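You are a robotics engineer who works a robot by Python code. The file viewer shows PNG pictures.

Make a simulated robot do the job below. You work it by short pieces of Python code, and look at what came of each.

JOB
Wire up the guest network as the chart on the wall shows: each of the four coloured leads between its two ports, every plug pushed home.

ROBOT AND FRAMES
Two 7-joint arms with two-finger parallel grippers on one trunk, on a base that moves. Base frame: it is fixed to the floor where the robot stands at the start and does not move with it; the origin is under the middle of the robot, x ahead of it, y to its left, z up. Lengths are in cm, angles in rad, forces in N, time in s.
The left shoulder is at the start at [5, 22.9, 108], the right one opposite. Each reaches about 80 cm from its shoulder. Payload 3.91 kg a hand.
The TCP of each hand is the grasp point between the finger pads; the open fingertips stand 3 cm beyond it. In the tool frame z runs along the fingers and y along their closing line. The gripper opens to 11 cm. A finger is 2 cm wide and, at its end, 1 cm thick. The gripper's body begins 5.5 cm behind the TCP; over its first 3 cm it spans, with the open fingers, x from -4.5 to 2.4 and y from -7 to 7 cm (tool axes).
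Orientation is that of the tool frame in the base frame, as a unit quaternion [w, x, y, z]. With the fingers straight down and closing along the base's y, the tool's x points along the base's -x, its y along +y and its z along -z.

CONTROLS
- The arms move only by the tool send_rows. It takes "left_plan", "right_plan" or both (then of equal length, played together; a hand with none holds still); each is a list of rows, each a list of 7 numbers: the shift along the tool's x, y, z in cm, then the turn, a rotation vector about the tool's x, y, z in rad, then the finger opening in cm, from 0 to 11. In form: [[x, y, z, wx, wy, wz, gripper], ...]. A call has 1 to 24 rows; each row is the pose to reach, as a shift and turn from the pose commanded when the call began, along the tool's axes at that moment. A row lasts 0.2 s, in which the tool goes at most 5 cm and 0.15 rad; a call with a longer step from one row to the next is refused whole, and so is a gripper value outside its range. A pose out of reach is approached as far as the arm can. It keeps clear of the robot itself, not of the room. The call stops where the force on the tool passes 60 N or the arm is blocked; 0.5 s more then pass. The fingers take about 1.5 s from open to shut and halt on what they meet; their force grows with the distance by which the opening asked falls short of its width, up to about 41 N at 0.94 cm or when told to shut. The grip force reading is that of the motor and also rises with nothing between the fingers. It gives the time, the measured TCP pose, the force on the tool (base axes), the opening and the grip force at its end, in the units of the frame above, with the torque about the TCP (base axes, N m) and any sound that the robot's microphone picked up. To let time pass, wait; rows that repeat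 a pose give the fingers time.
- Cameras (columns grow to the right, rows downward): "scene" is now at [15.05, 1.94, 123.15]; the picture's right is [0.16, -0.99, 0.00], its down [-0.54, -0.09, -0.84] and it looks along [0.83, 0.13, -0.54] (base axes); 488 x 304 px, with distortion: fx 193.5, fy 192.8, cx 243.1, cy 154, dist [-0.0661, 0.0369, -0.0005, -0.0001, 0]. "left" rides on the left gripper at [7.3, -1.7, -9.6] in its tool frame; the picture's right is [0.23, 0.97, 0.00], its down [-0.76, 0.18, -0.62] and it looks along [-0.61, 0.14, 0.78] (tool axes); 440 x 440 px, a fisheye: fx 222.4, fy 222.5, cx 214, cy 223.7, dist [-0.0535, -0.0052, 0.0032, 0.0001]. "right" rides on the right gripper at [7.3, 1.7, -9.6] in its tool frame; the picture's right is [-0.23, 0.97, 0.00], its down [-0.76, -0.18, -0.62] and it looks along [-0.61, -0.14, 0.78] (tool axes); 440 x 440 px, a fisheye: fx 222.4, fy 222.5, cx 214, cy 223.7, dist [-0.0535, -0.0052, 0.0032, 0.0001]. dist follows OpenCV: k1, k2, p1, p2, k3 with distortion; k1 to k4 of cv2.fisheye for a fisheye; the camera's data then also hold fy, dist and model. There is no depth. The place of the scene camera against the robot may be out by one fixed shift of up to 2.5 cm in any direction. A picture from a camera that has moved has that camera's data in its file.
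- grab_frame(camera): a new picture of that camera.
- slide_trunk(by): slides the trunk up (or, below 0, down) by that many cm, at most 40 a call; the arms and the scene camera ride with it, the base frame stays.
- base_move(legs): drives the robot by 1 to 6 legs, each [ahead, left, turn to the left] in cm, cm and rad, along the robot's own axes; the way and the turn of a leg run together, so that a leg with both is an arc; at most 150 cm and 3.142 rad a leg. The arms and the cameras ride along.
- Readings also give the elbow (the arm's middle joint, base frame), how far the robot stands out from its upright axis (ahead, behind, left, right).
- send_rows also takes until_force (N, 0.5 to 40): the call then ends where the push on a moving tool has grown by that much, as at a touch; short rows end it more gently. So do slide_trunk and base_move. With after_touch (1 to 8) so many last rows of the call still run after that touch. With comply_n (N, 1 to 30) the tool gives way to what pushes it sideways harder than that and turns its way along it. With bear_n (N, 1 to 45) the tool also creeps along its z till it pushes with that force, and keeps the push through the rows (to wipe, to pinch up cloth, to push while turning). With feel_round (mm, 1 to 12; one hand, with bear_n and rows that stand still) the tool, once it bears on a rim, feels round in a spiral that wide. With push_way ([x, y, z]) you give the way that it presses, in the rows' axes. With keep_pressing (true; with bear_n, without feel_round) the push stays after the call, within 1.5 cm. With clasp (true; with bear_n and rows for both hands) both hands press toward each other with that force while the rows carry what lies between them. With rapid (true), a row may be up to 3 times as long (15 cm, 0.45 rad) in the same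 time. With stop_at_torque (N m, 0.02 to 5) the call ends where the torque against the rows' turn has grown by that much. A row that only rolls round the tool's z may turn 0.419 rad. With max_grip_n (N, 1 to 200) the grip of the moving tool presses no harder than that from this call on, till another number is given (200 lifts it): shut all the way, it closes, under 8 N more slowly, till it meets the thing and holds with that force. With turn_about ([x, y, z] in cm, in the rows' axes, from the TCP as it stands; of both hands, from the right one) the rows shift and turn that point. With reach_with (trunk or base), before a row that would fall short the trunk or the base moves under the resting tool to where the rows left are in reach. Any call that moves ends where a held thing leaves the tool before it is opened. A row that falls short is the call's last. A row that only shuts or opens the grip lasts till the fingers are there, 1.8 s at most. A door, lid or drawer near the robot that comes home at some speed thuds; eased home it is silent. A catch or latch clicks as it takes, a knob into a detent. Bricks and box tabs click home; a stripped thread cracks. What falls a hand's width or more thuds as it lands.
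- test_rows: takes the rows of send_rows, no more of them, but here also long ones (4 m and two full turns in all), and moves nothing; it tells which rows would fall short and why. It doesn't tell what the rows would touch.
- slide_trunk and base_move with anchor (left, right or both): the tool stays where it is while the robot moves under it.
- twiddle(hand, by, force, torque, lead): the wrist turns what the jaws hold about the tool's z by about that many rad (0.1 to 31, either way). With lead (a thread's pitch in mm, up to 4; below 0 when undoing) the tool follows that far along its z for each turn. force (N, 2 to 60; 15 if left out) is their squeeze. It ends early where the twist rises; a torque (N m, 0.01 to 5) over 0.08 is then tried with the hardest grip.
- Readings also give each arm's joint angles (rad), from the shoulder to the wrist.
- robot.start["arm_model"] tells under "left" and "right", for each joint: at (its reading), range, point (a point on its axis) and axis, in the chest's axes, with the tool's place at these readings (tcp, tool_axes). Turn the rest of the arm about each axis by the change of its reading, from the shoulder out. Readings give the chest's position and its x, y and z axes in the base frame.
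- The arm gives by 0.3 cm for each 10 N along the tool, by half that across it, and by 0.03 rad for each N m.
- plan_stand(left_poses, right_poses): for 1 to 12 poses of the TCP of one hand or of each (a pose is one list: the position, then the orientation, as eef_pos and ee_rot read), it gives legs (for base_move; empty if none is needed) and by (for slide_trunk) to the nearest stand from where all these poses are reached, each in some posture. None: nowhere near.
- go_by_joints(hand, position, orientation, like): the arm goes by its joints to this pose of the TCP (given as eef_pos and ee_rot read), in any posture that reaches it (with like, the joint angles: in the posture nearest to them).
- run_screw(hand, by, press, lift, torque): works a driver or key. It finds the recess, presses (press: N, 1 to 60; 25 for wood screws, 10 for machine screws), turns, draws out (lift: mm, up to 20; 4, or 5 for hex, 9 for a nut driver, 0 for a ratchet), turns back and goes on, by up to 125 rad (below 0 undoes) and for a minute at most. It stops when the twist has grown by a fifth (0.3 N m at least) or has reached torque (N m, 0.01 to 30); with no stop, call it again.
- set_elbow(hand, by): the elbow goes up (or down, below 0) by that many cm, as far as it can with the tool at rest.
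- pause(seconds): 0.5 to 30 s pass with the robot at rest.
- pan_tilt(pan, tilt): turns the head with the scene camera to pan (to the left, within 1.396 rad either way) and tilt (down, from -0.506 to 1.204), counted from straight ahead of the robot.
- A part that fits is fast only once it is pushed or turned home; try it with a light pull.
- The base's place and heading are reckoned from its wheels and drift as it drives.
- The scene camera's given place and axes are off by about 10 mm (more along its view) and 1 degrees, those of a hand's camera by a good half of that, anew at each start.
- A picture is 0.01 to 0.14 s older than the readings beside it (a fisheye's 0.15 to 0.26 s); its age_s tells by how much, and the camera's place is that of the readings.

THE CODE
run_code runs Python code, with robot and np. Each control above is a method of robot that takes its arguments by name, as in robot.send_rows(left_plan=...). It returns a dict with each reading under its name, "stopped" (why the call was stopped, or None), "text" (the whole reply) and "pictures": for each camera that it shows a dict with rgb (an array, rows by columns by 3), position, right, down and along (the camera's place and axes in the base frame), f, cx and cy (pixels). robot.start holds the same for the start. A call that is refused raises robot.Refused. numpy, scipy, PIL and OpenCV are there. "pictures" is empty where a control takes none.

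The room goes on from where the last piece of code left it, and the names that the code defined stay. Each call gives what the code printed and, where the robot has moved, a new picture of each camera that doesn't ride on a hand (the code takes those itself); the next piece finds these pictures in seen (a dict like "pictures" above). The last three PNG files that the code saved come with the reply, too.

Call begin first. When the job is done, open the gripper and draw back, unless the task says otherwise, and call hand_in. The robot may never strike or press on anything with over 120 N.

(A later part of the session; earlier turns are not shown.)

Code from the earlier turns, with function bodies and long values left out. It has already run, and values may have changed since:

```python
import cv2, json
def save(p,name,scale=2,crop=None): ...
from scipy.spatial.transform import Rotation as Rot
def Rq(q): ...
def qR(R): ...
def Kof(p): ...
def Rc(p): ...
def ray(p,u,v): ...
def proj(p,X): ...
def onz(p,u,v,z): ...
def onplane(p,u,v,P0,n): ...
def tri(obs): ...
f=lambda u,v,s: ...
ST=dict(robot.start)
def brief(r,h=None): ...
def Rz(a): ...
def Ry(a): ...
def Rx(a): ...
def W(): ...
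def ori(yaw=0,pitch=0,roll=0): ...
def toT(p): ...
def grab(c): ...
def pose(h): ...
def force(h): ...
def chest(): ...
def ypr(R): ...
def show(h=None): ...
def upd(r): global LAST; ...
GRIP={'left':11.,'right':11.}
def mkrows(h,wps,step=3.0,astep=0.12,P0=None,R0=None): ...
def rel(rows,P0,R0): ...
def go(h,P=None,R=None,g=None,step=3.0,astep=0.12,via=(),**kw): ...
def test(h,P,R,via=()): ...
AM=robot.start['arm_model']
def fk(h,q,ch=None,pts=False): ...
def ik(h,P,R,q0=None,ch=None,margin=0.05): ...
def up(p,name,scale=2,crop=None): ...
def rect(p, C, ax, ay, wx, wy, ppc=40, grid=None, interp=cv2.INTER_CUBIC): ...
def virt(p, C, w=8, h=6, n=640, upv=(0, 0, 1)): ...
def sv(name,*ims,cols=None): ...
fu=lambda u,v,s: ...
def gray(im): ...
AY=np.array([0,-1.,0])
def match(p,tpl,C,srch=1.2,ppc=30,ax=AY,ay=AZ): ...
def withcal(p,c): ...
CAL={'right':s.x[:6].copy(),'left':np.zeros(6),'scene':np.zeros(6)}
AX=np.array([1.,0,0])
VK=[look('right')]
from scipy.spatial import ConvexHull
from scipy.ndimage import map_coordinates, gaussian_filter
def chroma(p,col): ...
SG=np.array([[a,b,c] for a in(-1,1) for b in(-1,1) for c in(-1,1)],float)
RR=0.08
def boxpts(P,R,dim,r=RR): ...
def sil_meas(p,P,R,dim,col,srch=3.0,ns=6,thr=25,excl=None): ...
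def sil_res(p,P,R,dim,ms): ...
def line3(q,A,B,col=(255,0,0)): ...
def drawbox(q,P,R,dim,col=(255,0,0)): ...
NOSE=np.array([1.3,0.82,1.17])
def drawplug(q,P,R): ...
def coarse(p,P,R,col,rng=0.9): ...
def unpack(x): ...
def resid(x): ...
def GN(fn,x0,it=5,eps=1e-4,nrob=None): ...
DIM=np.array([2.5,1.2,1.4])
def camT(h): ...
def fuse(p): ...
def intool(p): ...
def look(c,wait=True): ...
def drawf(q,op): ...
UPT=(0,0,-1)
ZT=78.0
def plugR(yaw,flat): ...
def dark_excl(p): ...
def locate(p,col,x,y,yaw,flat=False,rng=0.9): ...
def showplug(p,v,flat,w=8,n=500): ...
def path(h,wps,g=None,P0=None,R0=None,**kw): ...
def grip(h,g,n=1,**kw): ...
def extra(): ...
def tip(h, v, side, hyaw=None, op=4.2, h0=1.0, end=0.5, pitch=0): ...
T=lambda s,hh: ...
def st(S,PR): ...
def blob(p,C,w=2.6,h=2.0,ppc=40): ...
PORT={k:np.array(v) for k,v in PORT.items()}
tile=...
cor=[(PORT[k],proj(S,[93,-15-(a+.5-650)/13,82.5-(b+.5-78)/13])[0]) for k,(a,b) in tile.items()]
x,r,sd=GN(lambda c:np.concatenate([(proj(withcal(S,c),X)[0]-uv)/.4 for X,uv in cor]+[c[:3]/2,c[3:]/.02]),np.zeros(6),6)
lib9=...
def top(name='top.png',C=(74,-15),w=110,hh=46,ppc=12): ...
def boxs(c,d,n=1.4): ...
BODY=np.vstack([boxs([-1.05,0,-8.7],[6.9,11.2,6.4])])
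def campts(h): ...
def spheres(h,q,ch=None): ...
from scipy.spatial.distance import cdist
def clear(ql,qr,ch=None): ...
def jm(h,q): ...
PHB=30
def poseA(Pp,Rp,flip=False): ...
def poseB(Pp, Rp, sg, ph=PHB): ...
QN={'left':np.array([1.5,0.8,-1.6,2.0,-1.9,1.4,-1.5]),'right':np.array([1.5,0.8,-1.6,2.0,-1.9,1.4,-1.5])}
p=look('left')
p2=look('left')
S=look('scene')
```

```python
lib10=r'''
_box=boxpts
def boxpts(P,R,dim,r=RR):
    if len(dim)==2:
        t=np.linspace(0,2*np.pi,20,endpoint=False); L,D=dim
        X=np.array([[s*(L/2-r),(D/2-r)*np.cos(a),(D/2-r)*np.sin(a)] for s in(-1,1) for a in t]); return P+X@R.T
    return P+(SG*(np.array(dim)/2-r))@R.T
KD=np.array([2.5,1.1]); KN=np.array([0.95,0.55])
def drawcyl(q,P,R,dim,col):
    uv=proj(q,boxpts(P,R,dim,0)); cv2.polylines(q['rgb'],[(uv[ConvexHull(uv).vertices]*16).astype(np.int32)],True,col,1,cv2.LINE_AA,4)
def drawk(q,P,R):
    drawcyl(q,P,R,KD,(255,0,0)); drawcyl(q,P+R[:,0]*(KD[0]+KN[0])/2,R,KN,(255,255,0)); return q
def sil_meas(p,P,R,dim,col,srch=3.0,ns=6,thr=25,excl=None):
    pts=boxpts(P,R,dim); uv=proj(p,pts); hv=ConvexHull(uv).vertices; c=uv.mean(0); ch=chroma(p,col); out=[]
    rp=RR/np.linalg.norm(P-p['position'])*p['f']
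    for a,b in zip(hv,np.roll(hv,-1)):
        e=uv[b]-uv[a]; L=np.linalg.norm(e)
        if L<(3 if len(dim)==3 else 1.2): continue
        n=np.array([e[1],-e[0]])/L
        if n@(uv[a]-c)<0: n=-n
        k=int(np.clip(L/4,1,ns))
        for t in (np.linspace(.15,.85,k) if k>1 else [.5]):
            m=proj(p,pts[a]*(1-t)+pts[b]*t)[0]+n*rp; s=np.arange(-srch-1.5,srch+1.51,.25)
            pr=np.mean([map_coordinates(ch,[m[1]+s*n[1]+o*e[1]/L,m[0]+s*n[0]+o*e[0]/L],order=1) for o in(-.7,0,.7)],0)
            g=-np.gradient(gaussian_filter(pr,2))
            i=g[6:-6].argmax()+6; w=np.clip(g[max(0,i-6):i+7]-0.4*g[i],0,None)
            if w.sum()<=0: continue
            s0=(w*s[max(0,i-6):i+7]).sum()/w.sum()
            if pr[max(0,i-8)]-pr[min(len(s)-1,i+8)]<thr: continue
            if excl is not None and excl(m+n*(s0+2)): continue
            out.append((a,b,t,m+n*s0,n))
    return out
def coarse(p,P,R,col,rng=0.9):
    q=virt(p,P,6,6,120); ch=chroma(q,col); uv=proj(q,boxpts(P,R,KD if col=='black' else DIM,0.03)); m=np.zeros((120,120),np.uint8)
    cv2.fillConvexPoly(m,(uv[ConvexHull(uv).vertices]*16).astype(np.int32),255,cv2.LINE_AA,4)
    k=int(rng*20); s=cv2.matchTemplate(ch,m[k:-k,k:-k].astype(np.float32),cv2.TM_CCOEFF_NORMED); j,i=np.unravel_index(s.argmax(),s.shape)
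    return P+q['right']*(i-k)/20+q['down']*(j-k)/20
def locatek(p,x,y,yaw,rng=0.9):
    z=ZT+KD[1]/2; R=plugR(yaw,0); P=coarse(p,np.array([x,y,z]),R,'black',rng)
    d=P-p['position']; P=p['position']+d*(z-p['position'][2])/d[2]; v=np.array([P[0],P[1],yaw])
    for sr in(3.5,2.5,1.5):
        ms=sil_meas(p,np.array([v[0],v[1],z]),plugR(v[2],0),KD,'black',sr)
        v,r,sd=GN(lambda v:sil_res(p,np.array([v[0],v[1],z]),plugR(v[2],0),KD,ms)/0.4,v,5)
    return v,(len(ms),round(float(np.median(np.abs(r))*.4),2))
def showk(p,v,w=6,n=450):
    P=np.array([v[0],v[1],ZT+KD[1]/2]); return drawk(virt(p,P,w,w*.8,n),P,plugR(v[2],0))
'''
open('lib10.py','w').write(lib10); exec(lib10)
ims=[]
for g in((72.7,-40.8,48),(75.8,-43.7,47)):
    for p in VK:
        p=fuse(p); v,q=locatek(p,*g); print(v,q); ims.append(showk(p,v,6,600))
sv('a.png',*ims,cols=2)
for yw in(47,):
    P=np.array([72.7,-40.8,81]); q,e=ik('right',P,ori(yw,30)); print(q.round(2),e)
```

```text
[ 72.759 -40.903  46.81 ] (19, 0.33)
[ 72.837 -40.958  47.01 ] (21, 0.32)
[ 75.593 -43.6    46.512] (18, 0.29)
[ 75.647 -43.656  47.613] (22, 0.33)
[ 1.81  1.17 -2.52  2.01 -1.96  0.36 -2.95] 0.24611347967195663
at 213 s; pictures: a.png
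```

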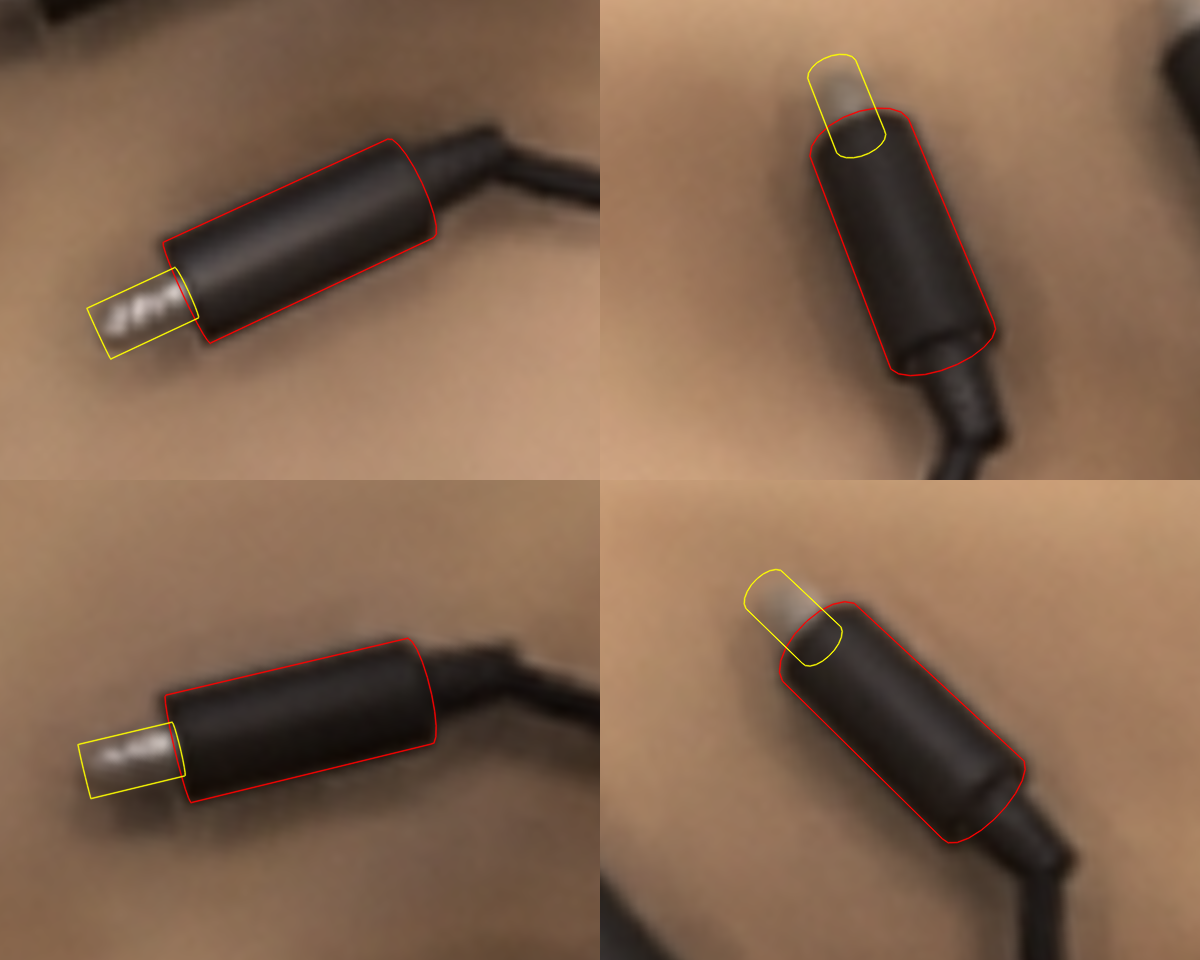

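```python
go('right',[70,-43,92],ori(-70,0),g=3.4,astep=.14); go('right',[72.8,-40.93,84],ori(-133,0),astep=.14)
p=look('right'); v,q=locatek(p,72.8,-40.93,47); print(v,q, p['tool'][0])
go('right',[v[0],v[1],81.15],ori(v[2]-180,0),step=.5,until_force=5); show('right')
grip('right',0.4,max_grip_n=20); show('right')
go('right',[v[0]+1,v[1]+1,85],step=1); p2=look('right')
sv('a.png',showk(p,v),virt(intool(p2),[0,0,2.4],6,4.8,450,UPT))
go('right',[77,-25,85],ori(-105,0),step=2); top('t1.png')
go('right',[76,-3,85],ori(-120,0),step=2); show('right'); top()
```

```text
[ 72.623 -41.083  46.611] (19, 0.24) [ 72.923 -40.786  83.869]
 right P [ 72.62 -41.07  81.33] ypr [-133.6   -0.3   -0.1] F [ 0.5 -0.5  0.1] open 3.45 gf 0.1 J [ 1.23  1.06 -1.64  1.89 -1.85  1.28  0.07] elbow [ 53. -62. 110.]
 t 219.3 stopped None chest [ 31.9 -13.  115.2] {}
 right P [ 72.81 -41.01  81.26] ypr [-133.6   -0.3   -0.1] F [-0.6  0.7 -0.1] open 1.10 gf 19.2 J [ 1.23  1.06 -1.64  1.88 -1.85  1.28  0.06] elbow [ 53. -62. 109.]
 t 220.7 stopped None chest [ 31.9 -13.  115.2] {}
 right P [75.85 -2.97 84.95] ypr [-119.9    0.2   -0.1] F [ 0.3 -0.7  0.6] open 1.10 gf 18.5 J [ 1.31 -0.09 -1.6   1.21 -1.81  1.48  0.27] elbow [ 67. -31. 107.]
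 t 227.5 stopped None chest [ 31.9 -13.1 115.3] {}
at 227 s; pictures: scene, a.png, t1.png, top.png
```

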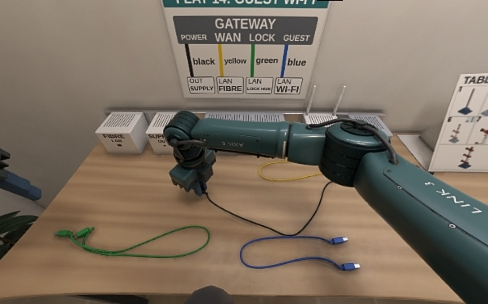

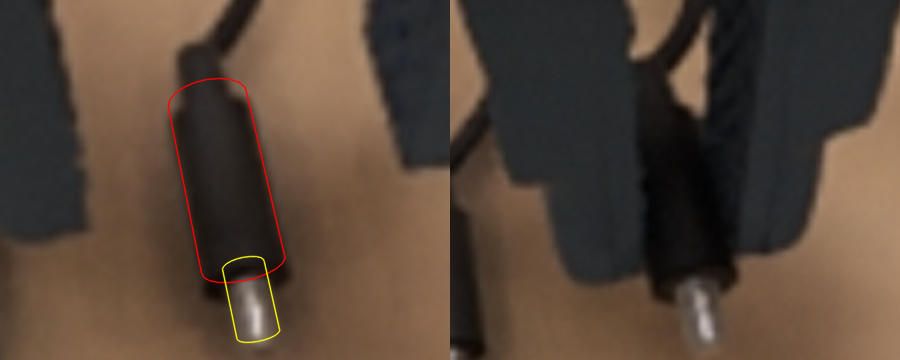

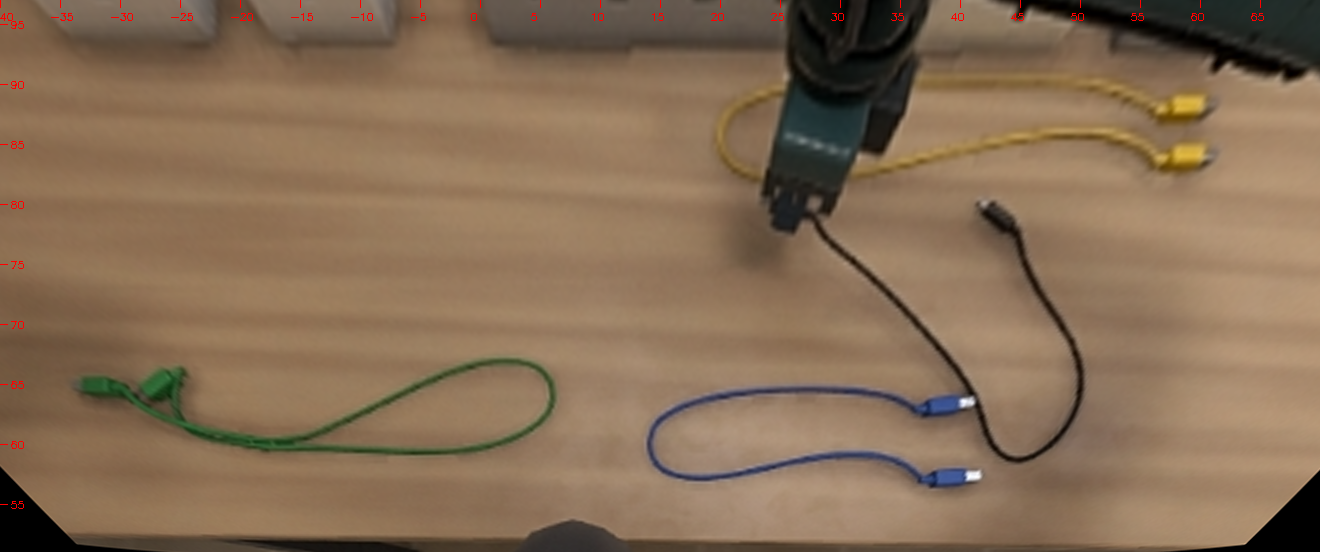

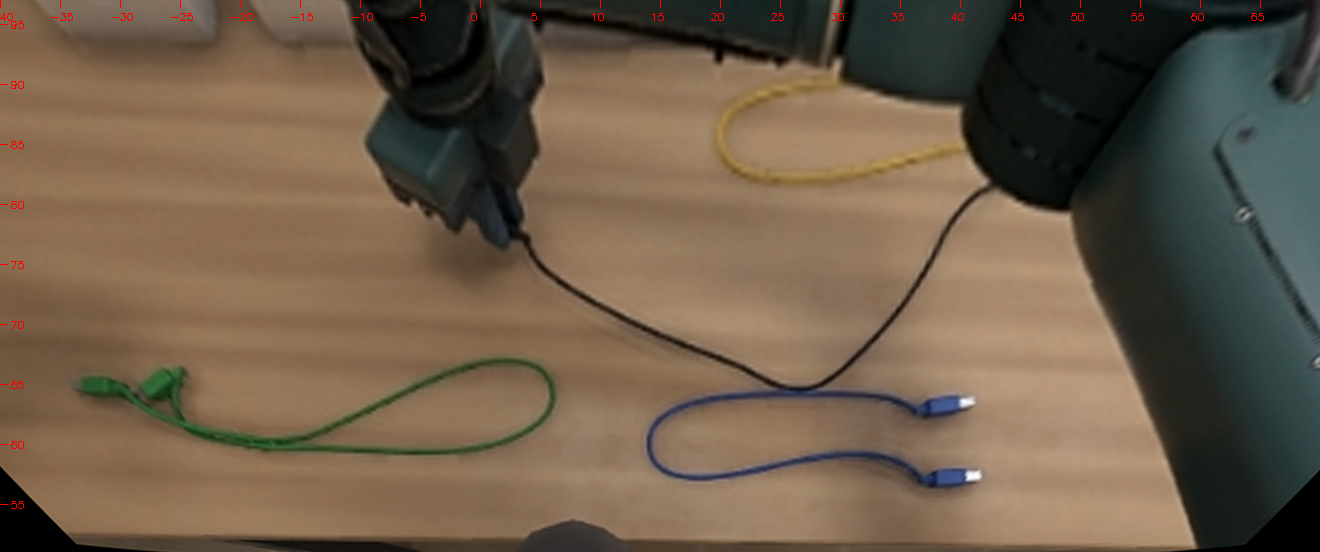

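```python
go('right',[76,-3,84],ori(-140,0)); go('right',[76,-3,81.3],ori(-140,0),step=.5,until_force=5); grip('right',3.4); go('right',[76,-3,90],step=2)
go('right',[66,-42,98],ori(-40,10),astep=.14); S=top()
go('left',[70,0,92],ori(40,25),g=3.6); go('left',[75,-4,84],ori(40,30)); p=look('left'); show()
v,q=locatek(p,76,-3,40,1.5); print(v,q); sv('a.png',showk(p,v,8,700))
```

```text
left P [75.01 -3.98 84.07] ypr [39.9 29.5 -0.1] F [0.7 0.4 0.3] open 3.58 gf 0.1 J [ 1.35  0.36 -1.83  1.86 -2.26  1.66 -0.84] elbow [ 66.  19. 109.]
 right P [ 66.04 -42.    98.32] ypr [-40.2  10.1   0.1] F [ 0.  -0.2  0.1] open 3.37 gf 0.1 J [ 1.58  1.3  -1.52  2.36 -1.7   1.64 -1.38] elbow [ 47. -65. 116.]
 t 240.1 stopped None chest [ 31.9 -13.1 115.6] {}
[75.347 -3.447 47.025] (14, 0.69)
at 240 s; pictures: scene, top.png, a.png
```

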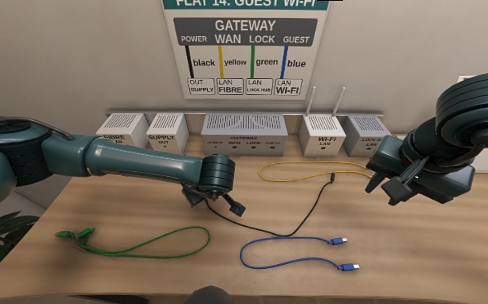

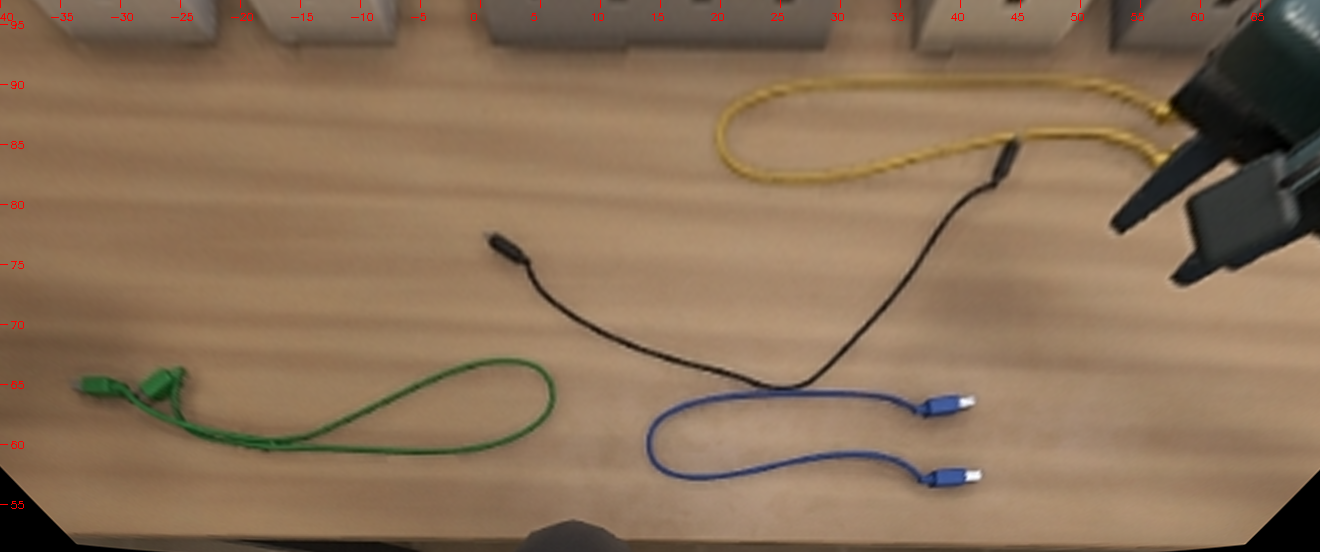

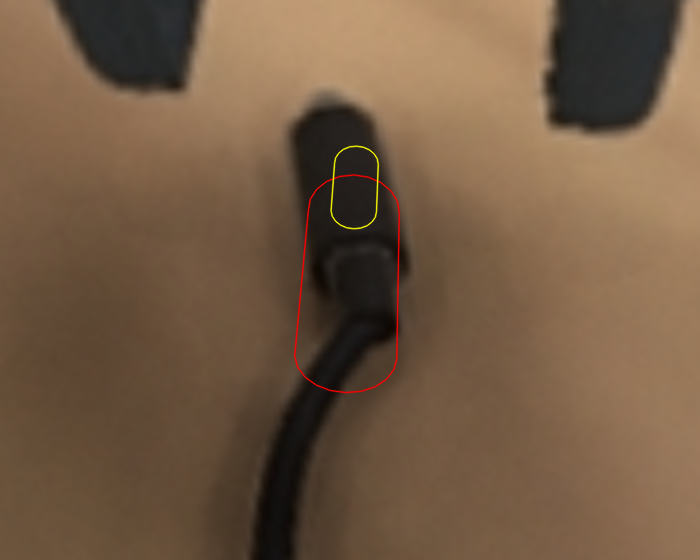

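```python
lib11=r'''
def PR(v): return np.array(v[:3]),Rz(np.radians(v[3]))@Ry(-np.radians(v[4]))@Rx(np.radians(v[5]))
def fitfree(views,col,v0,prior=(9,9,.15,99,5,5),srs=(4,3,2,1.5),usecoarse=True,rng=1.0):
    # v = x,y,z,yaw,pitch(nose up),roll (0: on edge, 90: flat)
    dim=KD if col=='black' else DIM; v=np.array(v0,float); v0=v.copy(); pr=np.array(prior,float)
    if col=='black': pr[5]=1e-2
    if usecoarse:
        P,R=PR(v); X=coarse(views[0],P,R,col,rng); c=views[0]['position']; v[:3]=c+(X-c)*(P[2]-c[2])/(X[2]-c[2])
    for sr in srs:
        ms=[sil_meas(p,*PR(v),dim,col,sr,excl=None if col=='black' else dark_excl(p)) for p in views]; n=sum(map(len,ms))
        v,r,sd=GN(lambda v:np.concatenate([sil_res(p,*PR(v),dim,m)/0.5 for p,m in zip(views,ms)]+[(v-v0)/pr]),v,5,nrob=n)
    print('  fit',v.round(2),'sd',sd.round(2),'n',n,'med',round(float(np.median(np.abs(r[:n]))*.5),2))
    return v
def showfit(views,col,v,w=6,n=450,upv=(0,0,1)):
    P,R=PR(v); return [(drawk if col=='black' else drawplug)(virt(p,P,w,w*.9,n,upv),P,R) for p in views]
'''
open('lib11.py','w').write(lib11); exec(lib11)
go('left',[76.3,-2.1,84.5],ori(58,0)); p2=look('left')
v=fitfree([p2,p],'black',[76.3,-2.1,78.55,58,0,0]); sv('a.png',*showfit([p2,p],'black',v,6,600))
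print(test('left',[76,-2,81],ori(58,30)))
```

```text
fit [76.29 -2.29 78.51 57.58  6.26  0.  ] sd [0.02 0.03 0.04 0.66 1.77 0.01] n 44 med 0.26
every row is in reach
at 242 s; pictures: scene, a.png
```

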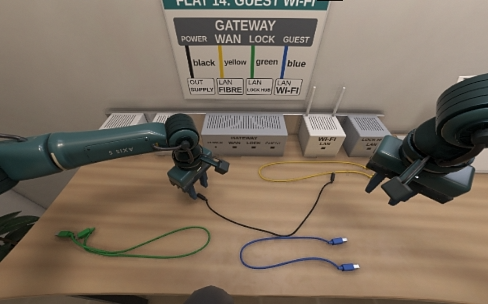

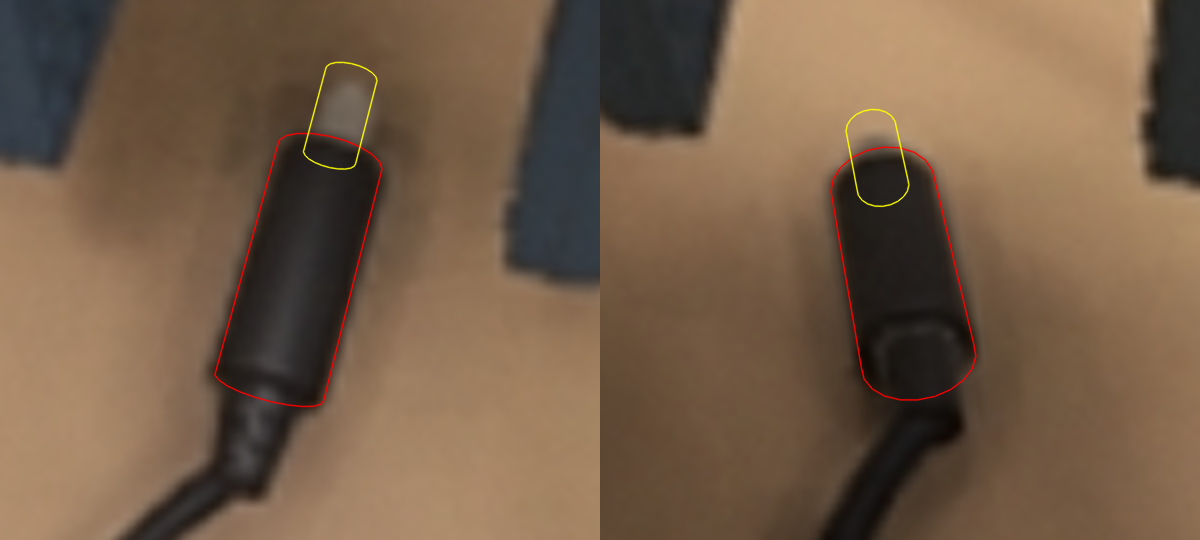

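```python
lib12=r'''
def graspP(v,pitch,n0=-0.35,clr=0.1,flip=False):
    R=ori(v[3]+(180 if flip else 0),pitch); n=Rz(np.radians(v[3]))[:,0]; a=np.radians(abs(pitch))
    tipc=np.array([v[0],v[1],0])+n*n0; tipc[2]=ZT+clr+np.sin(a)*0.9
    return tipc-3*R[:,2],R
def settle(h,P,R,tol=0.07,n=2):
    # correct the pose by the fused reading
    for i in range(n):
        p=look(h); P1,R1=p['tool']; e=np.linalg.norm(P-P1); ea=np.linalg.norm(Rot.from_matrix(R1.T@R).as_rotvec())
        if e<tol and ea<0.006: return p
        path(h,[(P,R)]*2,P0=P1,R0=R1)
    return look(h)
'''
open('lib12.py','w').write(lib12); exec(lib12)
v=fitfree([p2,p],'black',[76.3,-2.3,78.55,58,0,0],prior=(9,9,.02,99,.1,1),usecoarse=False)
P,R=graspP(v,10); go('left',P+[0,0,1.5],R); p3=settle('left',P+[0,0,1.5],R)
path('left',[(P+[0,0,z],R) for z in(1,.6,.3,0,0)],P0=P+[0,0,1.5],R0=R,until_force=6); p3=look('left'); print(p3['tool'][0]-P)
grip('left',0,max_grip_n=200); show('left'); p4=look('left')
Pt,Rt_=p4['tool']; Pp,Rp=PR(v); print('in hand',Rt_.T@(Pp-Pt),Rt_.T@Rp[:,0])
INH={'left':(Rt_.T@(Pp-Pt),Rt_.T@Rp)}
go('left',P+[0,0,5],R,step=1); p5=look('left')
sv('a.png',*showfit([p3,p4],'black',v,5,450),drawk(virt(intool(p5),INH['left'][0],5,4.5,450,UPT),*INH['left']))
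```

```text
fit [76.29 -2.29 78.56 57.26  0.02  0.  ] sd [0.01 0.02 0.02 0.65 0.1  0.01] n 44 med 0.33
[-0.171 -0.098  0.076]
 left P [75.65 -3.18 81.28] ypr [57.2 10.4 -0.1] F [-0.3  0.1 -0.1] open 1.04 gf 41.1 J [ 1.25  0.46 -1.68  1.71 -2.03  1.49 -0.83] elbow [ 64.  22. 106.]
 t 248.1 stopped None chest [ 31.9 -13.1 115.6] {}
in hand [-0.534 -0.08   2.865] [-0.984  0.003  0.179]
at 251 s; pictures: scene, a.png
```

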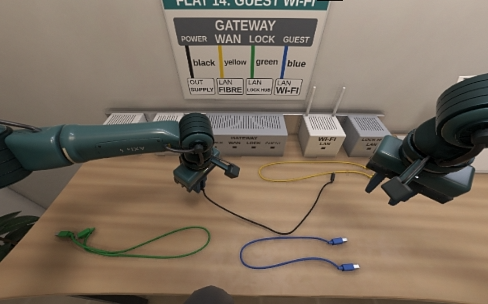

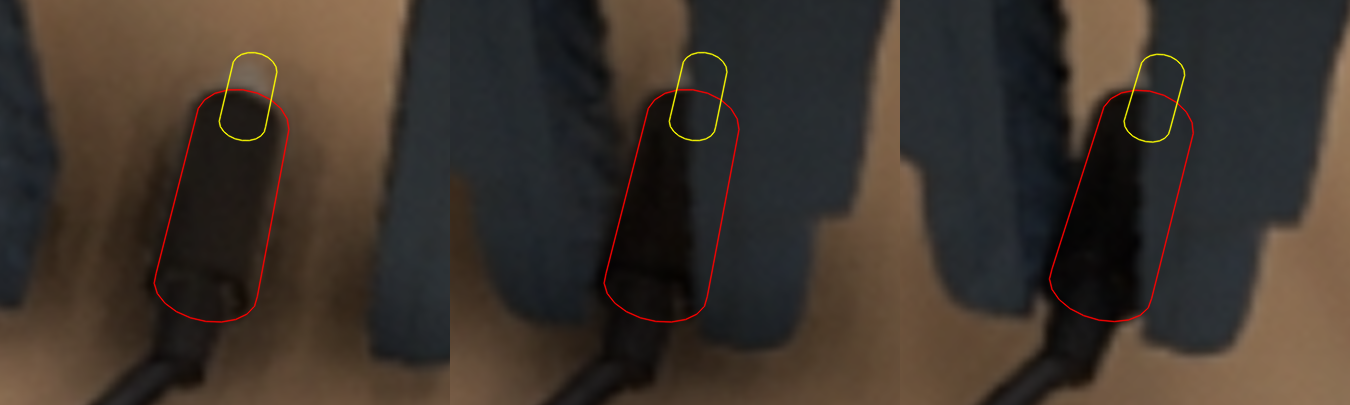

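```python
go('left',[78,-3,88],ori(0,10),step=1.5); show('left')
lib13=r'''
def viewpose(h,target,dirn,dist,spin,off=(0,0,0)):
    # the camera of hand h looks along dirn at the target; the line of sight passes between the fingers
    tc,Rcm=camT(h); a=np.array([1.0,0,3.2])+off-tc; a/=np.linalg.norm(a); d=np.array(dirn,float); d/=np.linalg.norm(d)
    def fr(a,u):
        y=np.cross(a,u); y/=np.linalg.norm(y); return np.array([a,y,np.cross(a,y)]).T
    R=Rot.from_rotvec(d*np.radians(spin)).as_matrix()@fr(d,[0,0,1.])@fr(a,[0,0,-1.]).T
    return np.array(target)-d*dist-R@tc,R
def findview(h,target,dirn,dist,spins=range(-180,180,30)):
    o='left' if h=='right' else 'right'; out=[]
    for sp in spins:
        P,R=viewpose(h,target,dirn,dist,sp); q,e=ik(h,P,R)
        if e<.1:
            qo=np.array(ST[o+'_joint angles']); c=clear(q,qo) if h=='left' else clear(qo,q)
            print(sp,P.round(1),ypr(R).round(0),np.round(c,1),round(jm(h,q),2),q.round(1))
'''
open('lib13.py','w').write(lib13); exec(lib13)
Pt,Rt_=pose('left'); C=Pt+Rt_@INH['left'][0]; print(C)
findview('right',C,[0,1,-.15],21)
```

```text
left P [78.02 -2.8  88.18] ypr [ 0.1 10.3 -0.1] F [ 0.4 -0.5 -0.8] open 1.04 gf 41.7 J [ 1.42  0.57 -1.66  1.81 -1.91  1.38 -1.85] elbow [ 64.  25. 112.]
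 t 252.7 stopped None chest [ 31.9 -13.1 115.6] {}
[79.057 -2.882 85.456]
-180 [ 79.3 -12.7  84.7] [ -94. -106.   13.] [12.6 -5.2] 0.63 [ 0.5  0.2 -0.7  1.  -0.6  1.3 -2.2]
-150 [ 78.1 -12.7  84.9] [ -98. -103.  -17.] [10.7 -3.9] 0.78 [ 0.4  0.4 -0.8  1.3 -0.5  0.9 -1.8]
-120 [ 77.3 -12.6  85.6] [-107.  -94.  -45.] [ 8.8 -0.7] 0.87 [ 0.3  0.5 -0.8  1.6 -0.7  0.5 -1.1]
-90 [ 76.8 -12.4  86.7] [-139.  -82.  -71.] [7.1 2.5] 0.75 [ 0.6  0.7 -1.2  1.8 -0.7  0.1 -0.4]
-60 [ 77.  -12.3  87.8] [128.  53. -67.] [5.  5.8] 0.67 [ 0.5  0.6 -0.9  1.8 -1.9  0.5  1.2]
-30 [ 77.7 -12.1  88.7] [105.  57. -40.] [4.5 5.6] 0.05 [ 1.6  0.6 -2.1  1.8 -2.8 -0.1 -2.9]
0 [ 78.8 -12.1  89.1] [ 98.  57. -11.] [4.9 5.9] 0.05 [ 1.7  0.4 -2.4  1.6 -2.8 -0.4 -2.3]
30 [ 80.  -12.1  88.9] [93. 60. 18.] [5.5 5.9] 0.05 [ 1.7  0.3 -2.4  1.3 -2.8 -0.8 -1.7]
150 [ 80.4 -12.7  85.1] [ -90. -103.   43.] [11.2 -3.8] 0.29 [ 0.7  0.1 -0.7  0.7 -0.8  1.5 -2.7]
at 253 s; pictures: scene
```

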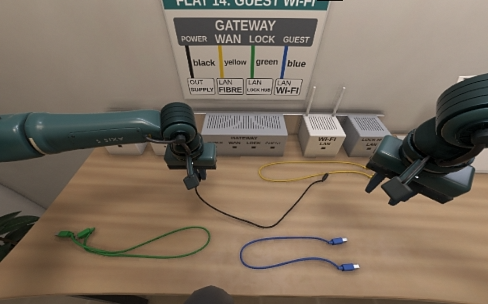

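```python
for d in([.6,.8,-.15],[.45,.9,-.25],[.2,1,-.45]):
    print(d); findview('right',C,d,21,(-30,0,30))
```

```text
[0.6, 0.8, -0.15]
0 [ 73.4 -10.1  89.1] [ 61.  57. -11.] [0.9 5.9] 0.05 [ 1.   0.6 -1.5  2.1 -2.8  0.7 -2.5]
30 [ 74.2 -10.8  88.9] [56. 60. 18.] [3.4 5.9] 0.33 [ 1.2  0.7 -1.7  2.  -2.5  0.3 -2.2]
[0.45, 0.9, -0.25]
0 [ 74.9 -10.7  89.9] [ 72.  51. -11.] [2.4 8.1] 0.37 [ 1.5  0.6 -1.9  2.  -2.5  0.5 -2.6]
[0.2, 1, -0.45]
-30 [ 76.2 -10.6  91. ] [105.  37. -35.] [ 0.7 11.5] 0.14 [ 1.8  0.4 -2.2  2.  -2.5  0.4 -2.9]
0 [ 77.3 -10.6  91.4] [89. 41. -9.] [ 1.8 11.9] 0.05 [ 2.   0.2 -2.5  1.8 -2.7 -0.1 -1.9]
at 253 s; pictures: none, as the robot has not moved
```

```python
P,R=viewpose('right',C,[.5,.87,-.25],23,10); print(P,ypr(R))
go('right',[68,-25,94],ori(10,35),g=11); print(test('right',P,R)); go('right',P,R); show()
pr_=look('right'); pl_=look('left')
def held(h,p): 
    Pt,Rt_=p['tool']; return Pt+Rt_@INH[h][0],Rt_@INH[h][1]
Pp,Rp=held('left',pl_)
sv('a.png',virt(pr_,Pp,8,7,650),drawk(virt(pr_,Pp,8,7,650),Pp,Rp))
```

```text
[ 73.834 -12.281  90.431] [66.131 51.743 -0.903]
every row is in reach
 left P [78.   -2.83 88.16] ypr [ 0.2 10.4 -0.3] F [-0.3 -0.6 -0.5] open 1.04 gf 41.3 J [ 1.42  0.57 -1.66  1.81 -1.91  1.38 -1.85] elbow [ 63.  25. 111.]
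 right P [ 74.08 -12.21  90.44] ypr [65.9 51.8 -1.3] F [-0.3 -0.2 -0.5] open 10.98 gf 0.1 J [ 1.48  0.66 -1.94  2.05 -2.48  0.43 -2.38] elbow [ 62. -53. 113.]
 t 257.3 stopped None chest [ 31.9 -13.1 115.6] {}
at 258 s; pictures: scene, a.png
```

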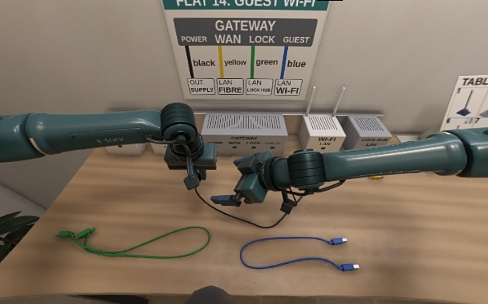

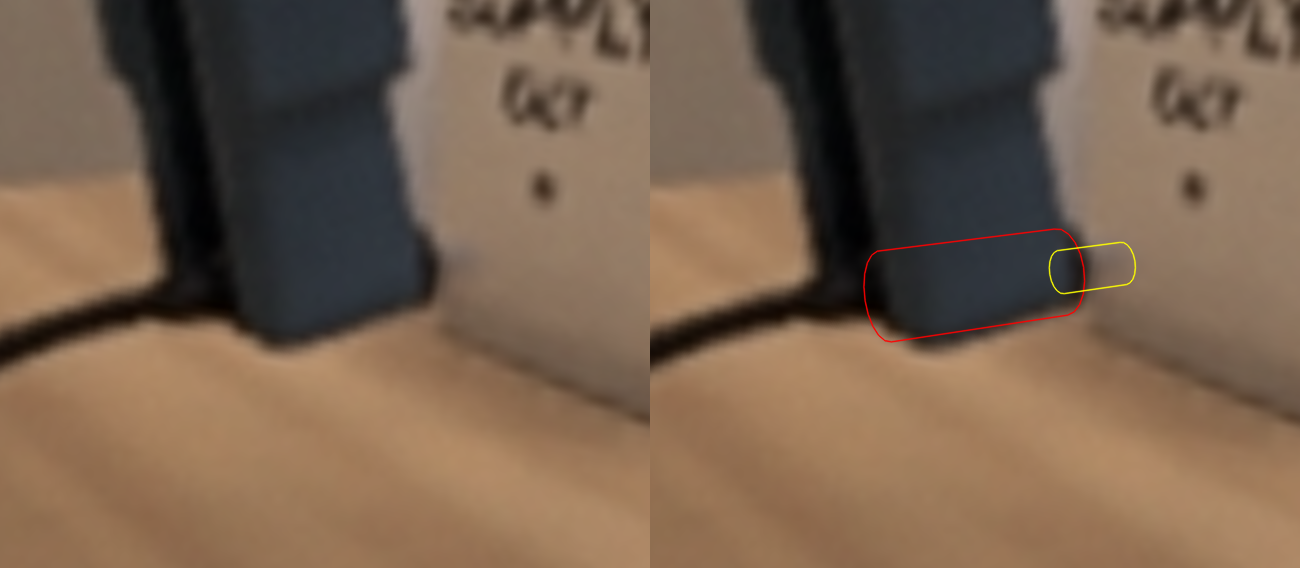

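```python
lib14=r'''
FY=-0.35   # heading of the boxes' inward normal, degrees
def plug_target(h,port,gap,col,dy=0,dz=0,rollsg=1):
    # tool pose that puts the nose tip 'gap' cm before the port (gap<0: inside)
    L=(KD[0]/2+KN[0]) if col=='black' else (DIM[0]/2+NOSE[0]); F=Rz(np.radians(FY)); c,Rh=INH[h]
    n=Rh[:,0]; y=np.array([0,1.,0]) if col=='black' else Rh[:,2]*np.sign(Rh[1,2]); y=y-n*(n@y); y/=np.linalg.norm(y)
    R=F@np.array([n,y,np.cross(n,y)]); C=PORT[port]+F@np.array([-gap-L,dy,dz])
    return C-R@c,R
def tipgap(h,port,col,p=None):
    Pt,Rt_=p['tool'] if p else pose(h); c,Rh=INH[h]; L=(KD[0]/2+KN[0]) if col=='black' else (DIM[0]/2+NOSE[0])
    return Rz(np.radians(FY)).T@(Pt+Rt_@(c+Rh[:,0]*L)-PORT[port])
'''
open('lib14.py','w').write(lib14); exec(lib14)
INH['left']=(np.array([-0.53,0,2.85]),Ry(np.radians(0))@ori(0,10.2).T)
go('right',[68,-27,95],ori(10,30))
VS=[]
for gap,dy,dz in[(4,-3,3),(2,0,3.5),(2.0,-3.5,0.5),(2,3.8,0.5)]:
    P,R=plug_target('left','SUPPLY',gap,'black',dy,dz); go('left',P,R,step=2); p=look('left'); VS.append(p); print(blob(p,PORT['SUPPLY'],1.8,1.8))
show('left'); top()
sv('a.png',*[virt(p,PORT['SUPPLY'],8,8,330) for p in VS])
```

```text
None
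None
(array([93.1  , 12.221, 83.174]), (np.float64(0.175), np.float64(0.2)))
(array([93.1  , 12.081, 82.718]), (np.float64(0.725), np.float64(0.725)))
 left P [88.01 16.1  85.97] ypr [-0.4 10.1  0.4] F [ 0.2  0.2 -0.3] open 1.04 gf 41.4 J [ 1.38  0.8  -1.62  1.39 -1.78  1.22 -2.52] elbow [ 59.  30. 111.]
 t 267.5 stopped None chest [ 31.8 -13.1 115.8] {}
at 267 s; pictures: scene, top.png, a.png
```

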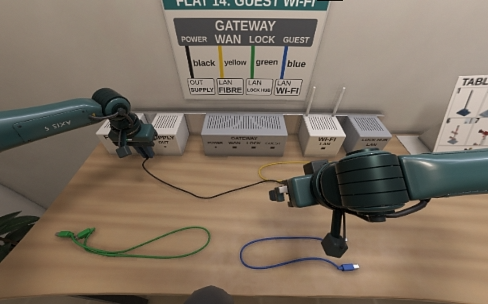

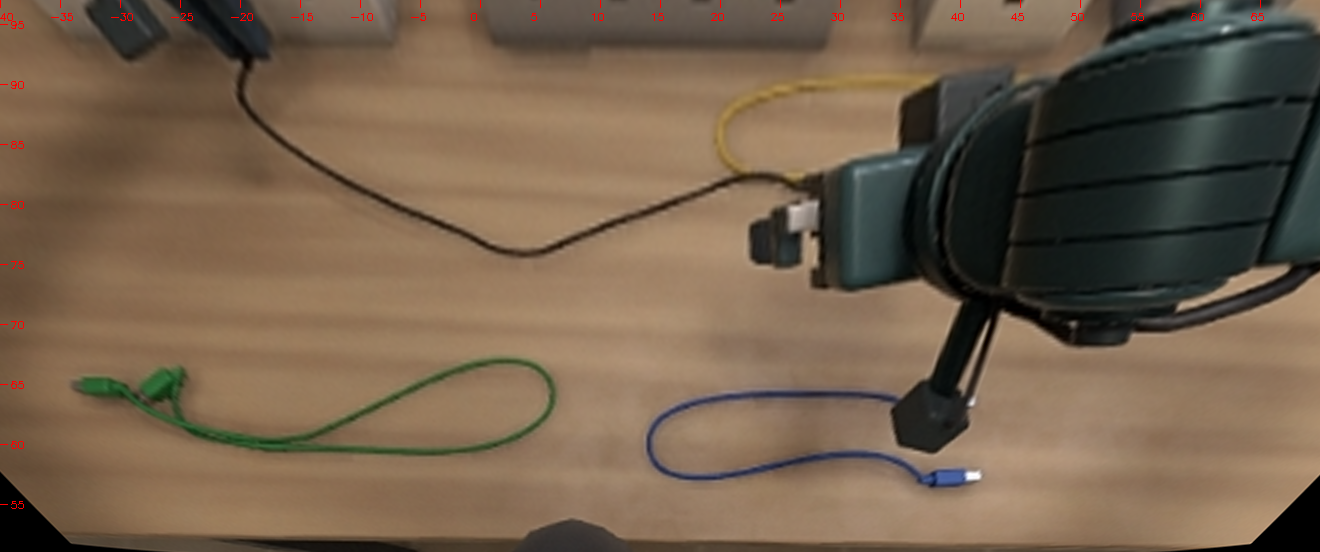

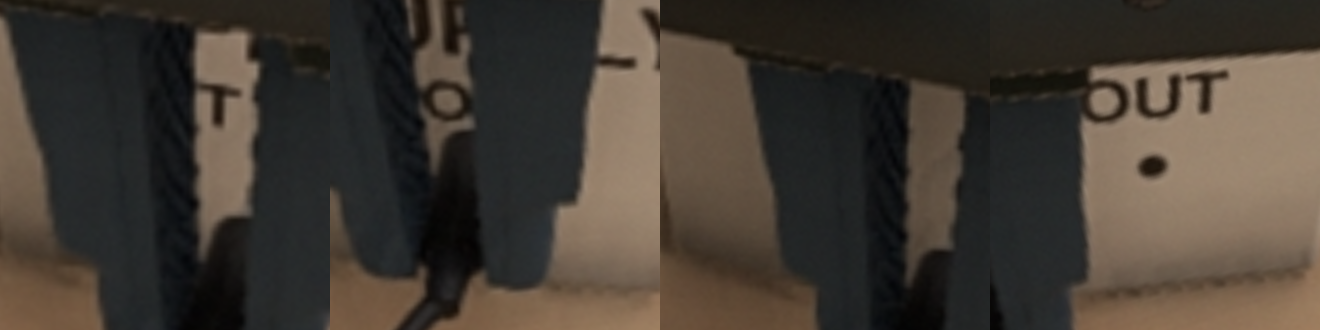

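```python
PORT['SUPPLY']=np.array([93.1,12.05,82.75])
lib15=r'''
def torque(h): return W().T@np.array(ST[h+'_torque'],float)
def shift(h,d,n=1,hold=0,**kw):
    # move by d (table axes) from the commanded pose, in n rows
    R0=pose(h)[1]; t=R0.T@np.array(d,float)
    rows=[list(map(float,t*min(i+1,n)/n))+[0,0,0,GRIP[h]] for i in range(n+hold)]
    r=upd(robot.send_rows(**{h+'_plan':rows},**kw))
    if r['stopped']: print('STOP',r['stopped'][:150])
    return r
FN=Rz(np.radians(FY))[:,0]
def rep(h,port,col):
    p=look(h); print(' tip',tipgap(h,port,col,p).round(2),'F',force(h).round(1),'T',torque(h).round(2),'open',ST[h+'_opening']); return p
'''
open('lib15.py','w').write(lib15); exec(lib15)
P,R=plug_target('left','SUPPLY',0.8,'black'); go('left',P,R,step=1.5); p=settle('left',P,R,0.05,3); print(tipgap('left','SUPPLY','black',p))
shift('left',FN*1.85,n=16,until_force=5); extra(); p=rep('left','SUPPLY','black')
sv('a.png',virt(p,PORT['SUPPLY'],8,8,600))
```

```text
[-0.902 -0.183  0.057]
STOP stopped in row 13 (left hand): the force on the tool changed by as much as was asked; the commanded pose now lies on the row's line, as far along as t
  > stopped in row 13 (left hand): the force on the tool changed by as much as was asked; the commanded pose now lies on the row's line, as far along as the tool got
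 tip [ 0.41 -0.14 -0.02] F [-0.3  2.2 -0.8] T [ 0.05 -0.03  0.05] open 1.05
at 276 s; pictures: scene, a.png
```

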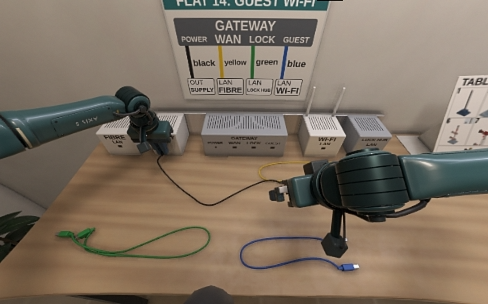

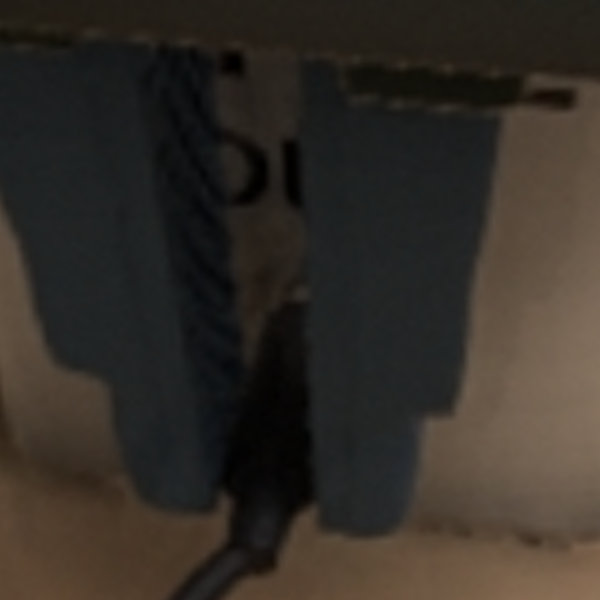

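```python
shift('left',[0,0.09,-0.02],1,1); rep('left','SUPPLY','black')
for i in range(9):
    shift('left',FN*0.12,1,1); extra(); p=rep('left','SUPPLY','black')
    if force('left')[0]<-16: break
sv('a.png',virt(p,PORT['SUPPLY'],8,8,600))
```

```text
tip [ 0.42 -0.14 -0.02] F [-0.2  0.4  0.6] T [ 0.03 -0.    0.04] open 1.05
 tip [ 0.42 -0.14 -0.07] F [-2.4  0.8  0.6] T [0.04 0.04 0.02] open 1.05
 tip [ 0.51 -0.08  0.08] F [-5.7  1.3  0.4] T [0.05 0.11 0.02] open 1.05
 tip [ 0.53 -0.09  0.08] F [-6.3  0.1  1.5] T [0.05 0.17 0.02] open 1.05
 tip [ 0.55 -0.05 -0.07] F [-8.   0.3  2.9] T [-0.03  0.17  0.02] open 1.05
 tip [ 0.56 -0.01 -0.01] F [-8.6  0.   1.4] T [-0.03  0.16 -0.01] open 1.05
 tip [ 0.63 -0.01 -0.01] F [-10.1   0.5   2. ] T [0.04 0.22 0.01] open 1.05
 tip [ 0.81 -0.05  0.05] F [-9.   1.5  0.5] T [0.07 0.21 0.04] open 1.05
  > heard: snap
 tip [ 1.02 -0.03 -0.04] F [-8.5  0.4  2.1] T [0.03 0.17 0.02] open 1.03
 tip [ 1.06 -0.1  -0.01] F [-9.4  1.1  2.1] T [0.03 0.18 0.  ] open 1.03
at 286 s; pictures: scene, a.png
```

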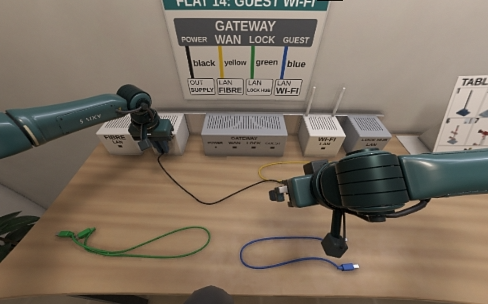

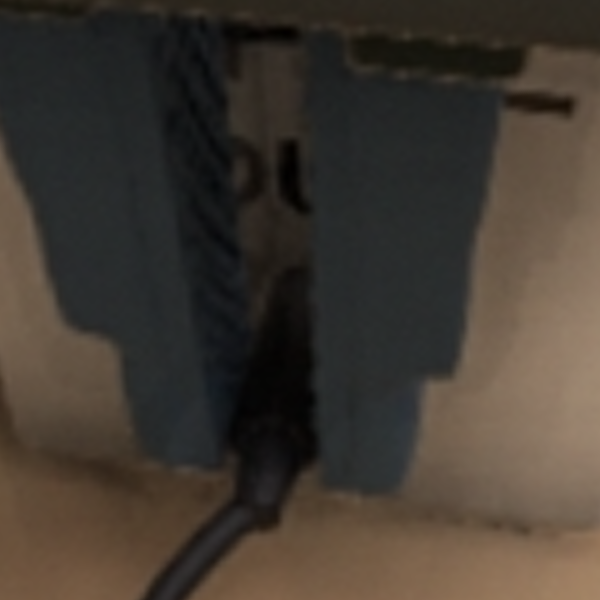

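```python
for i in range(3):
    shift('left',FN*0.12,1,1); extra(); p=rep('left','SUPPLY','black')
    if force('left')[0]<-16: break
f_=force('left'); shift('left',np.array([f_[0]*0.025,f_[1]*.02,f_[2]*.02]),2,1); rep('left','SUPPLY','black')
grip('left',3.2); extra(); show('left'); p=look('left')
shift('left',[-1,0,4],3); go('left',[84,17,87],ori(-35,25),g=8); p2=look('left')
Pp=PORT['SUPPLY']-FN*1.25
sv('a.png',virt(p,PORT['SUPPLY'],8,8,600),drawk(virt(p2,Pp,8,8,600),Pp,Rz(np.radians(FY))))
```

```text
tip [ 1.07 -0.1  -0.01] F [-12.5   1.2   3.5] T [ 0.03  0.19 -0.01] open 1.03
 tip [ 1.06 -0.06  0.  ] F [-14.8   0.4   2.6] T [0.02 0.29 0.  ] open 1.03
 tip [ 1.08 -0.04 -0.02] F [-16.4   0.2   2.2] T [0.01 0.32 0.01] open 1.03
 tip [ 1.06 -0.08 -0.1 ] F [-8.4  1.4 -1.2] T [0.03 0.19 0.  ] open 1.03
 left P [90.92 11.88 85.35] ypr [-0.3  9.7  0. ] F [-0.   0.8 -0.4] open 3.26 gf 0.0 J [ 1.37  0.64 -1.61  1.21 -1.77  1.23 -2.53] elbow [ 62.  27. 110.]
 t 291.3 stopped None chest [ 31.9 -13.  115.7] {}
at 295 s; pictures: scene, a.png
```

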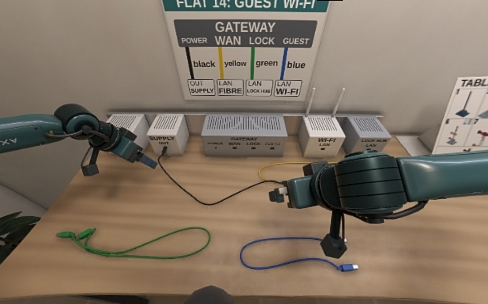

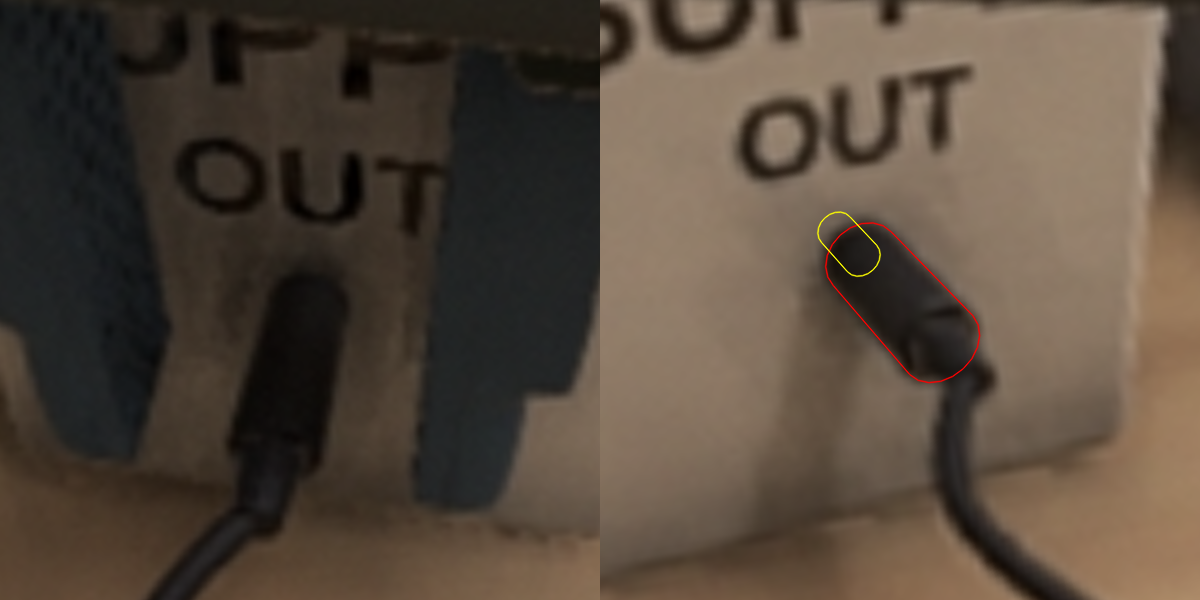

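```python
go('right',[62,-50,100],ori(-10,15)); go('left',[68,16,98],ori(0,10),g=3.6); top()
```

```text
at 298 s; pictures: scene, top.png
```

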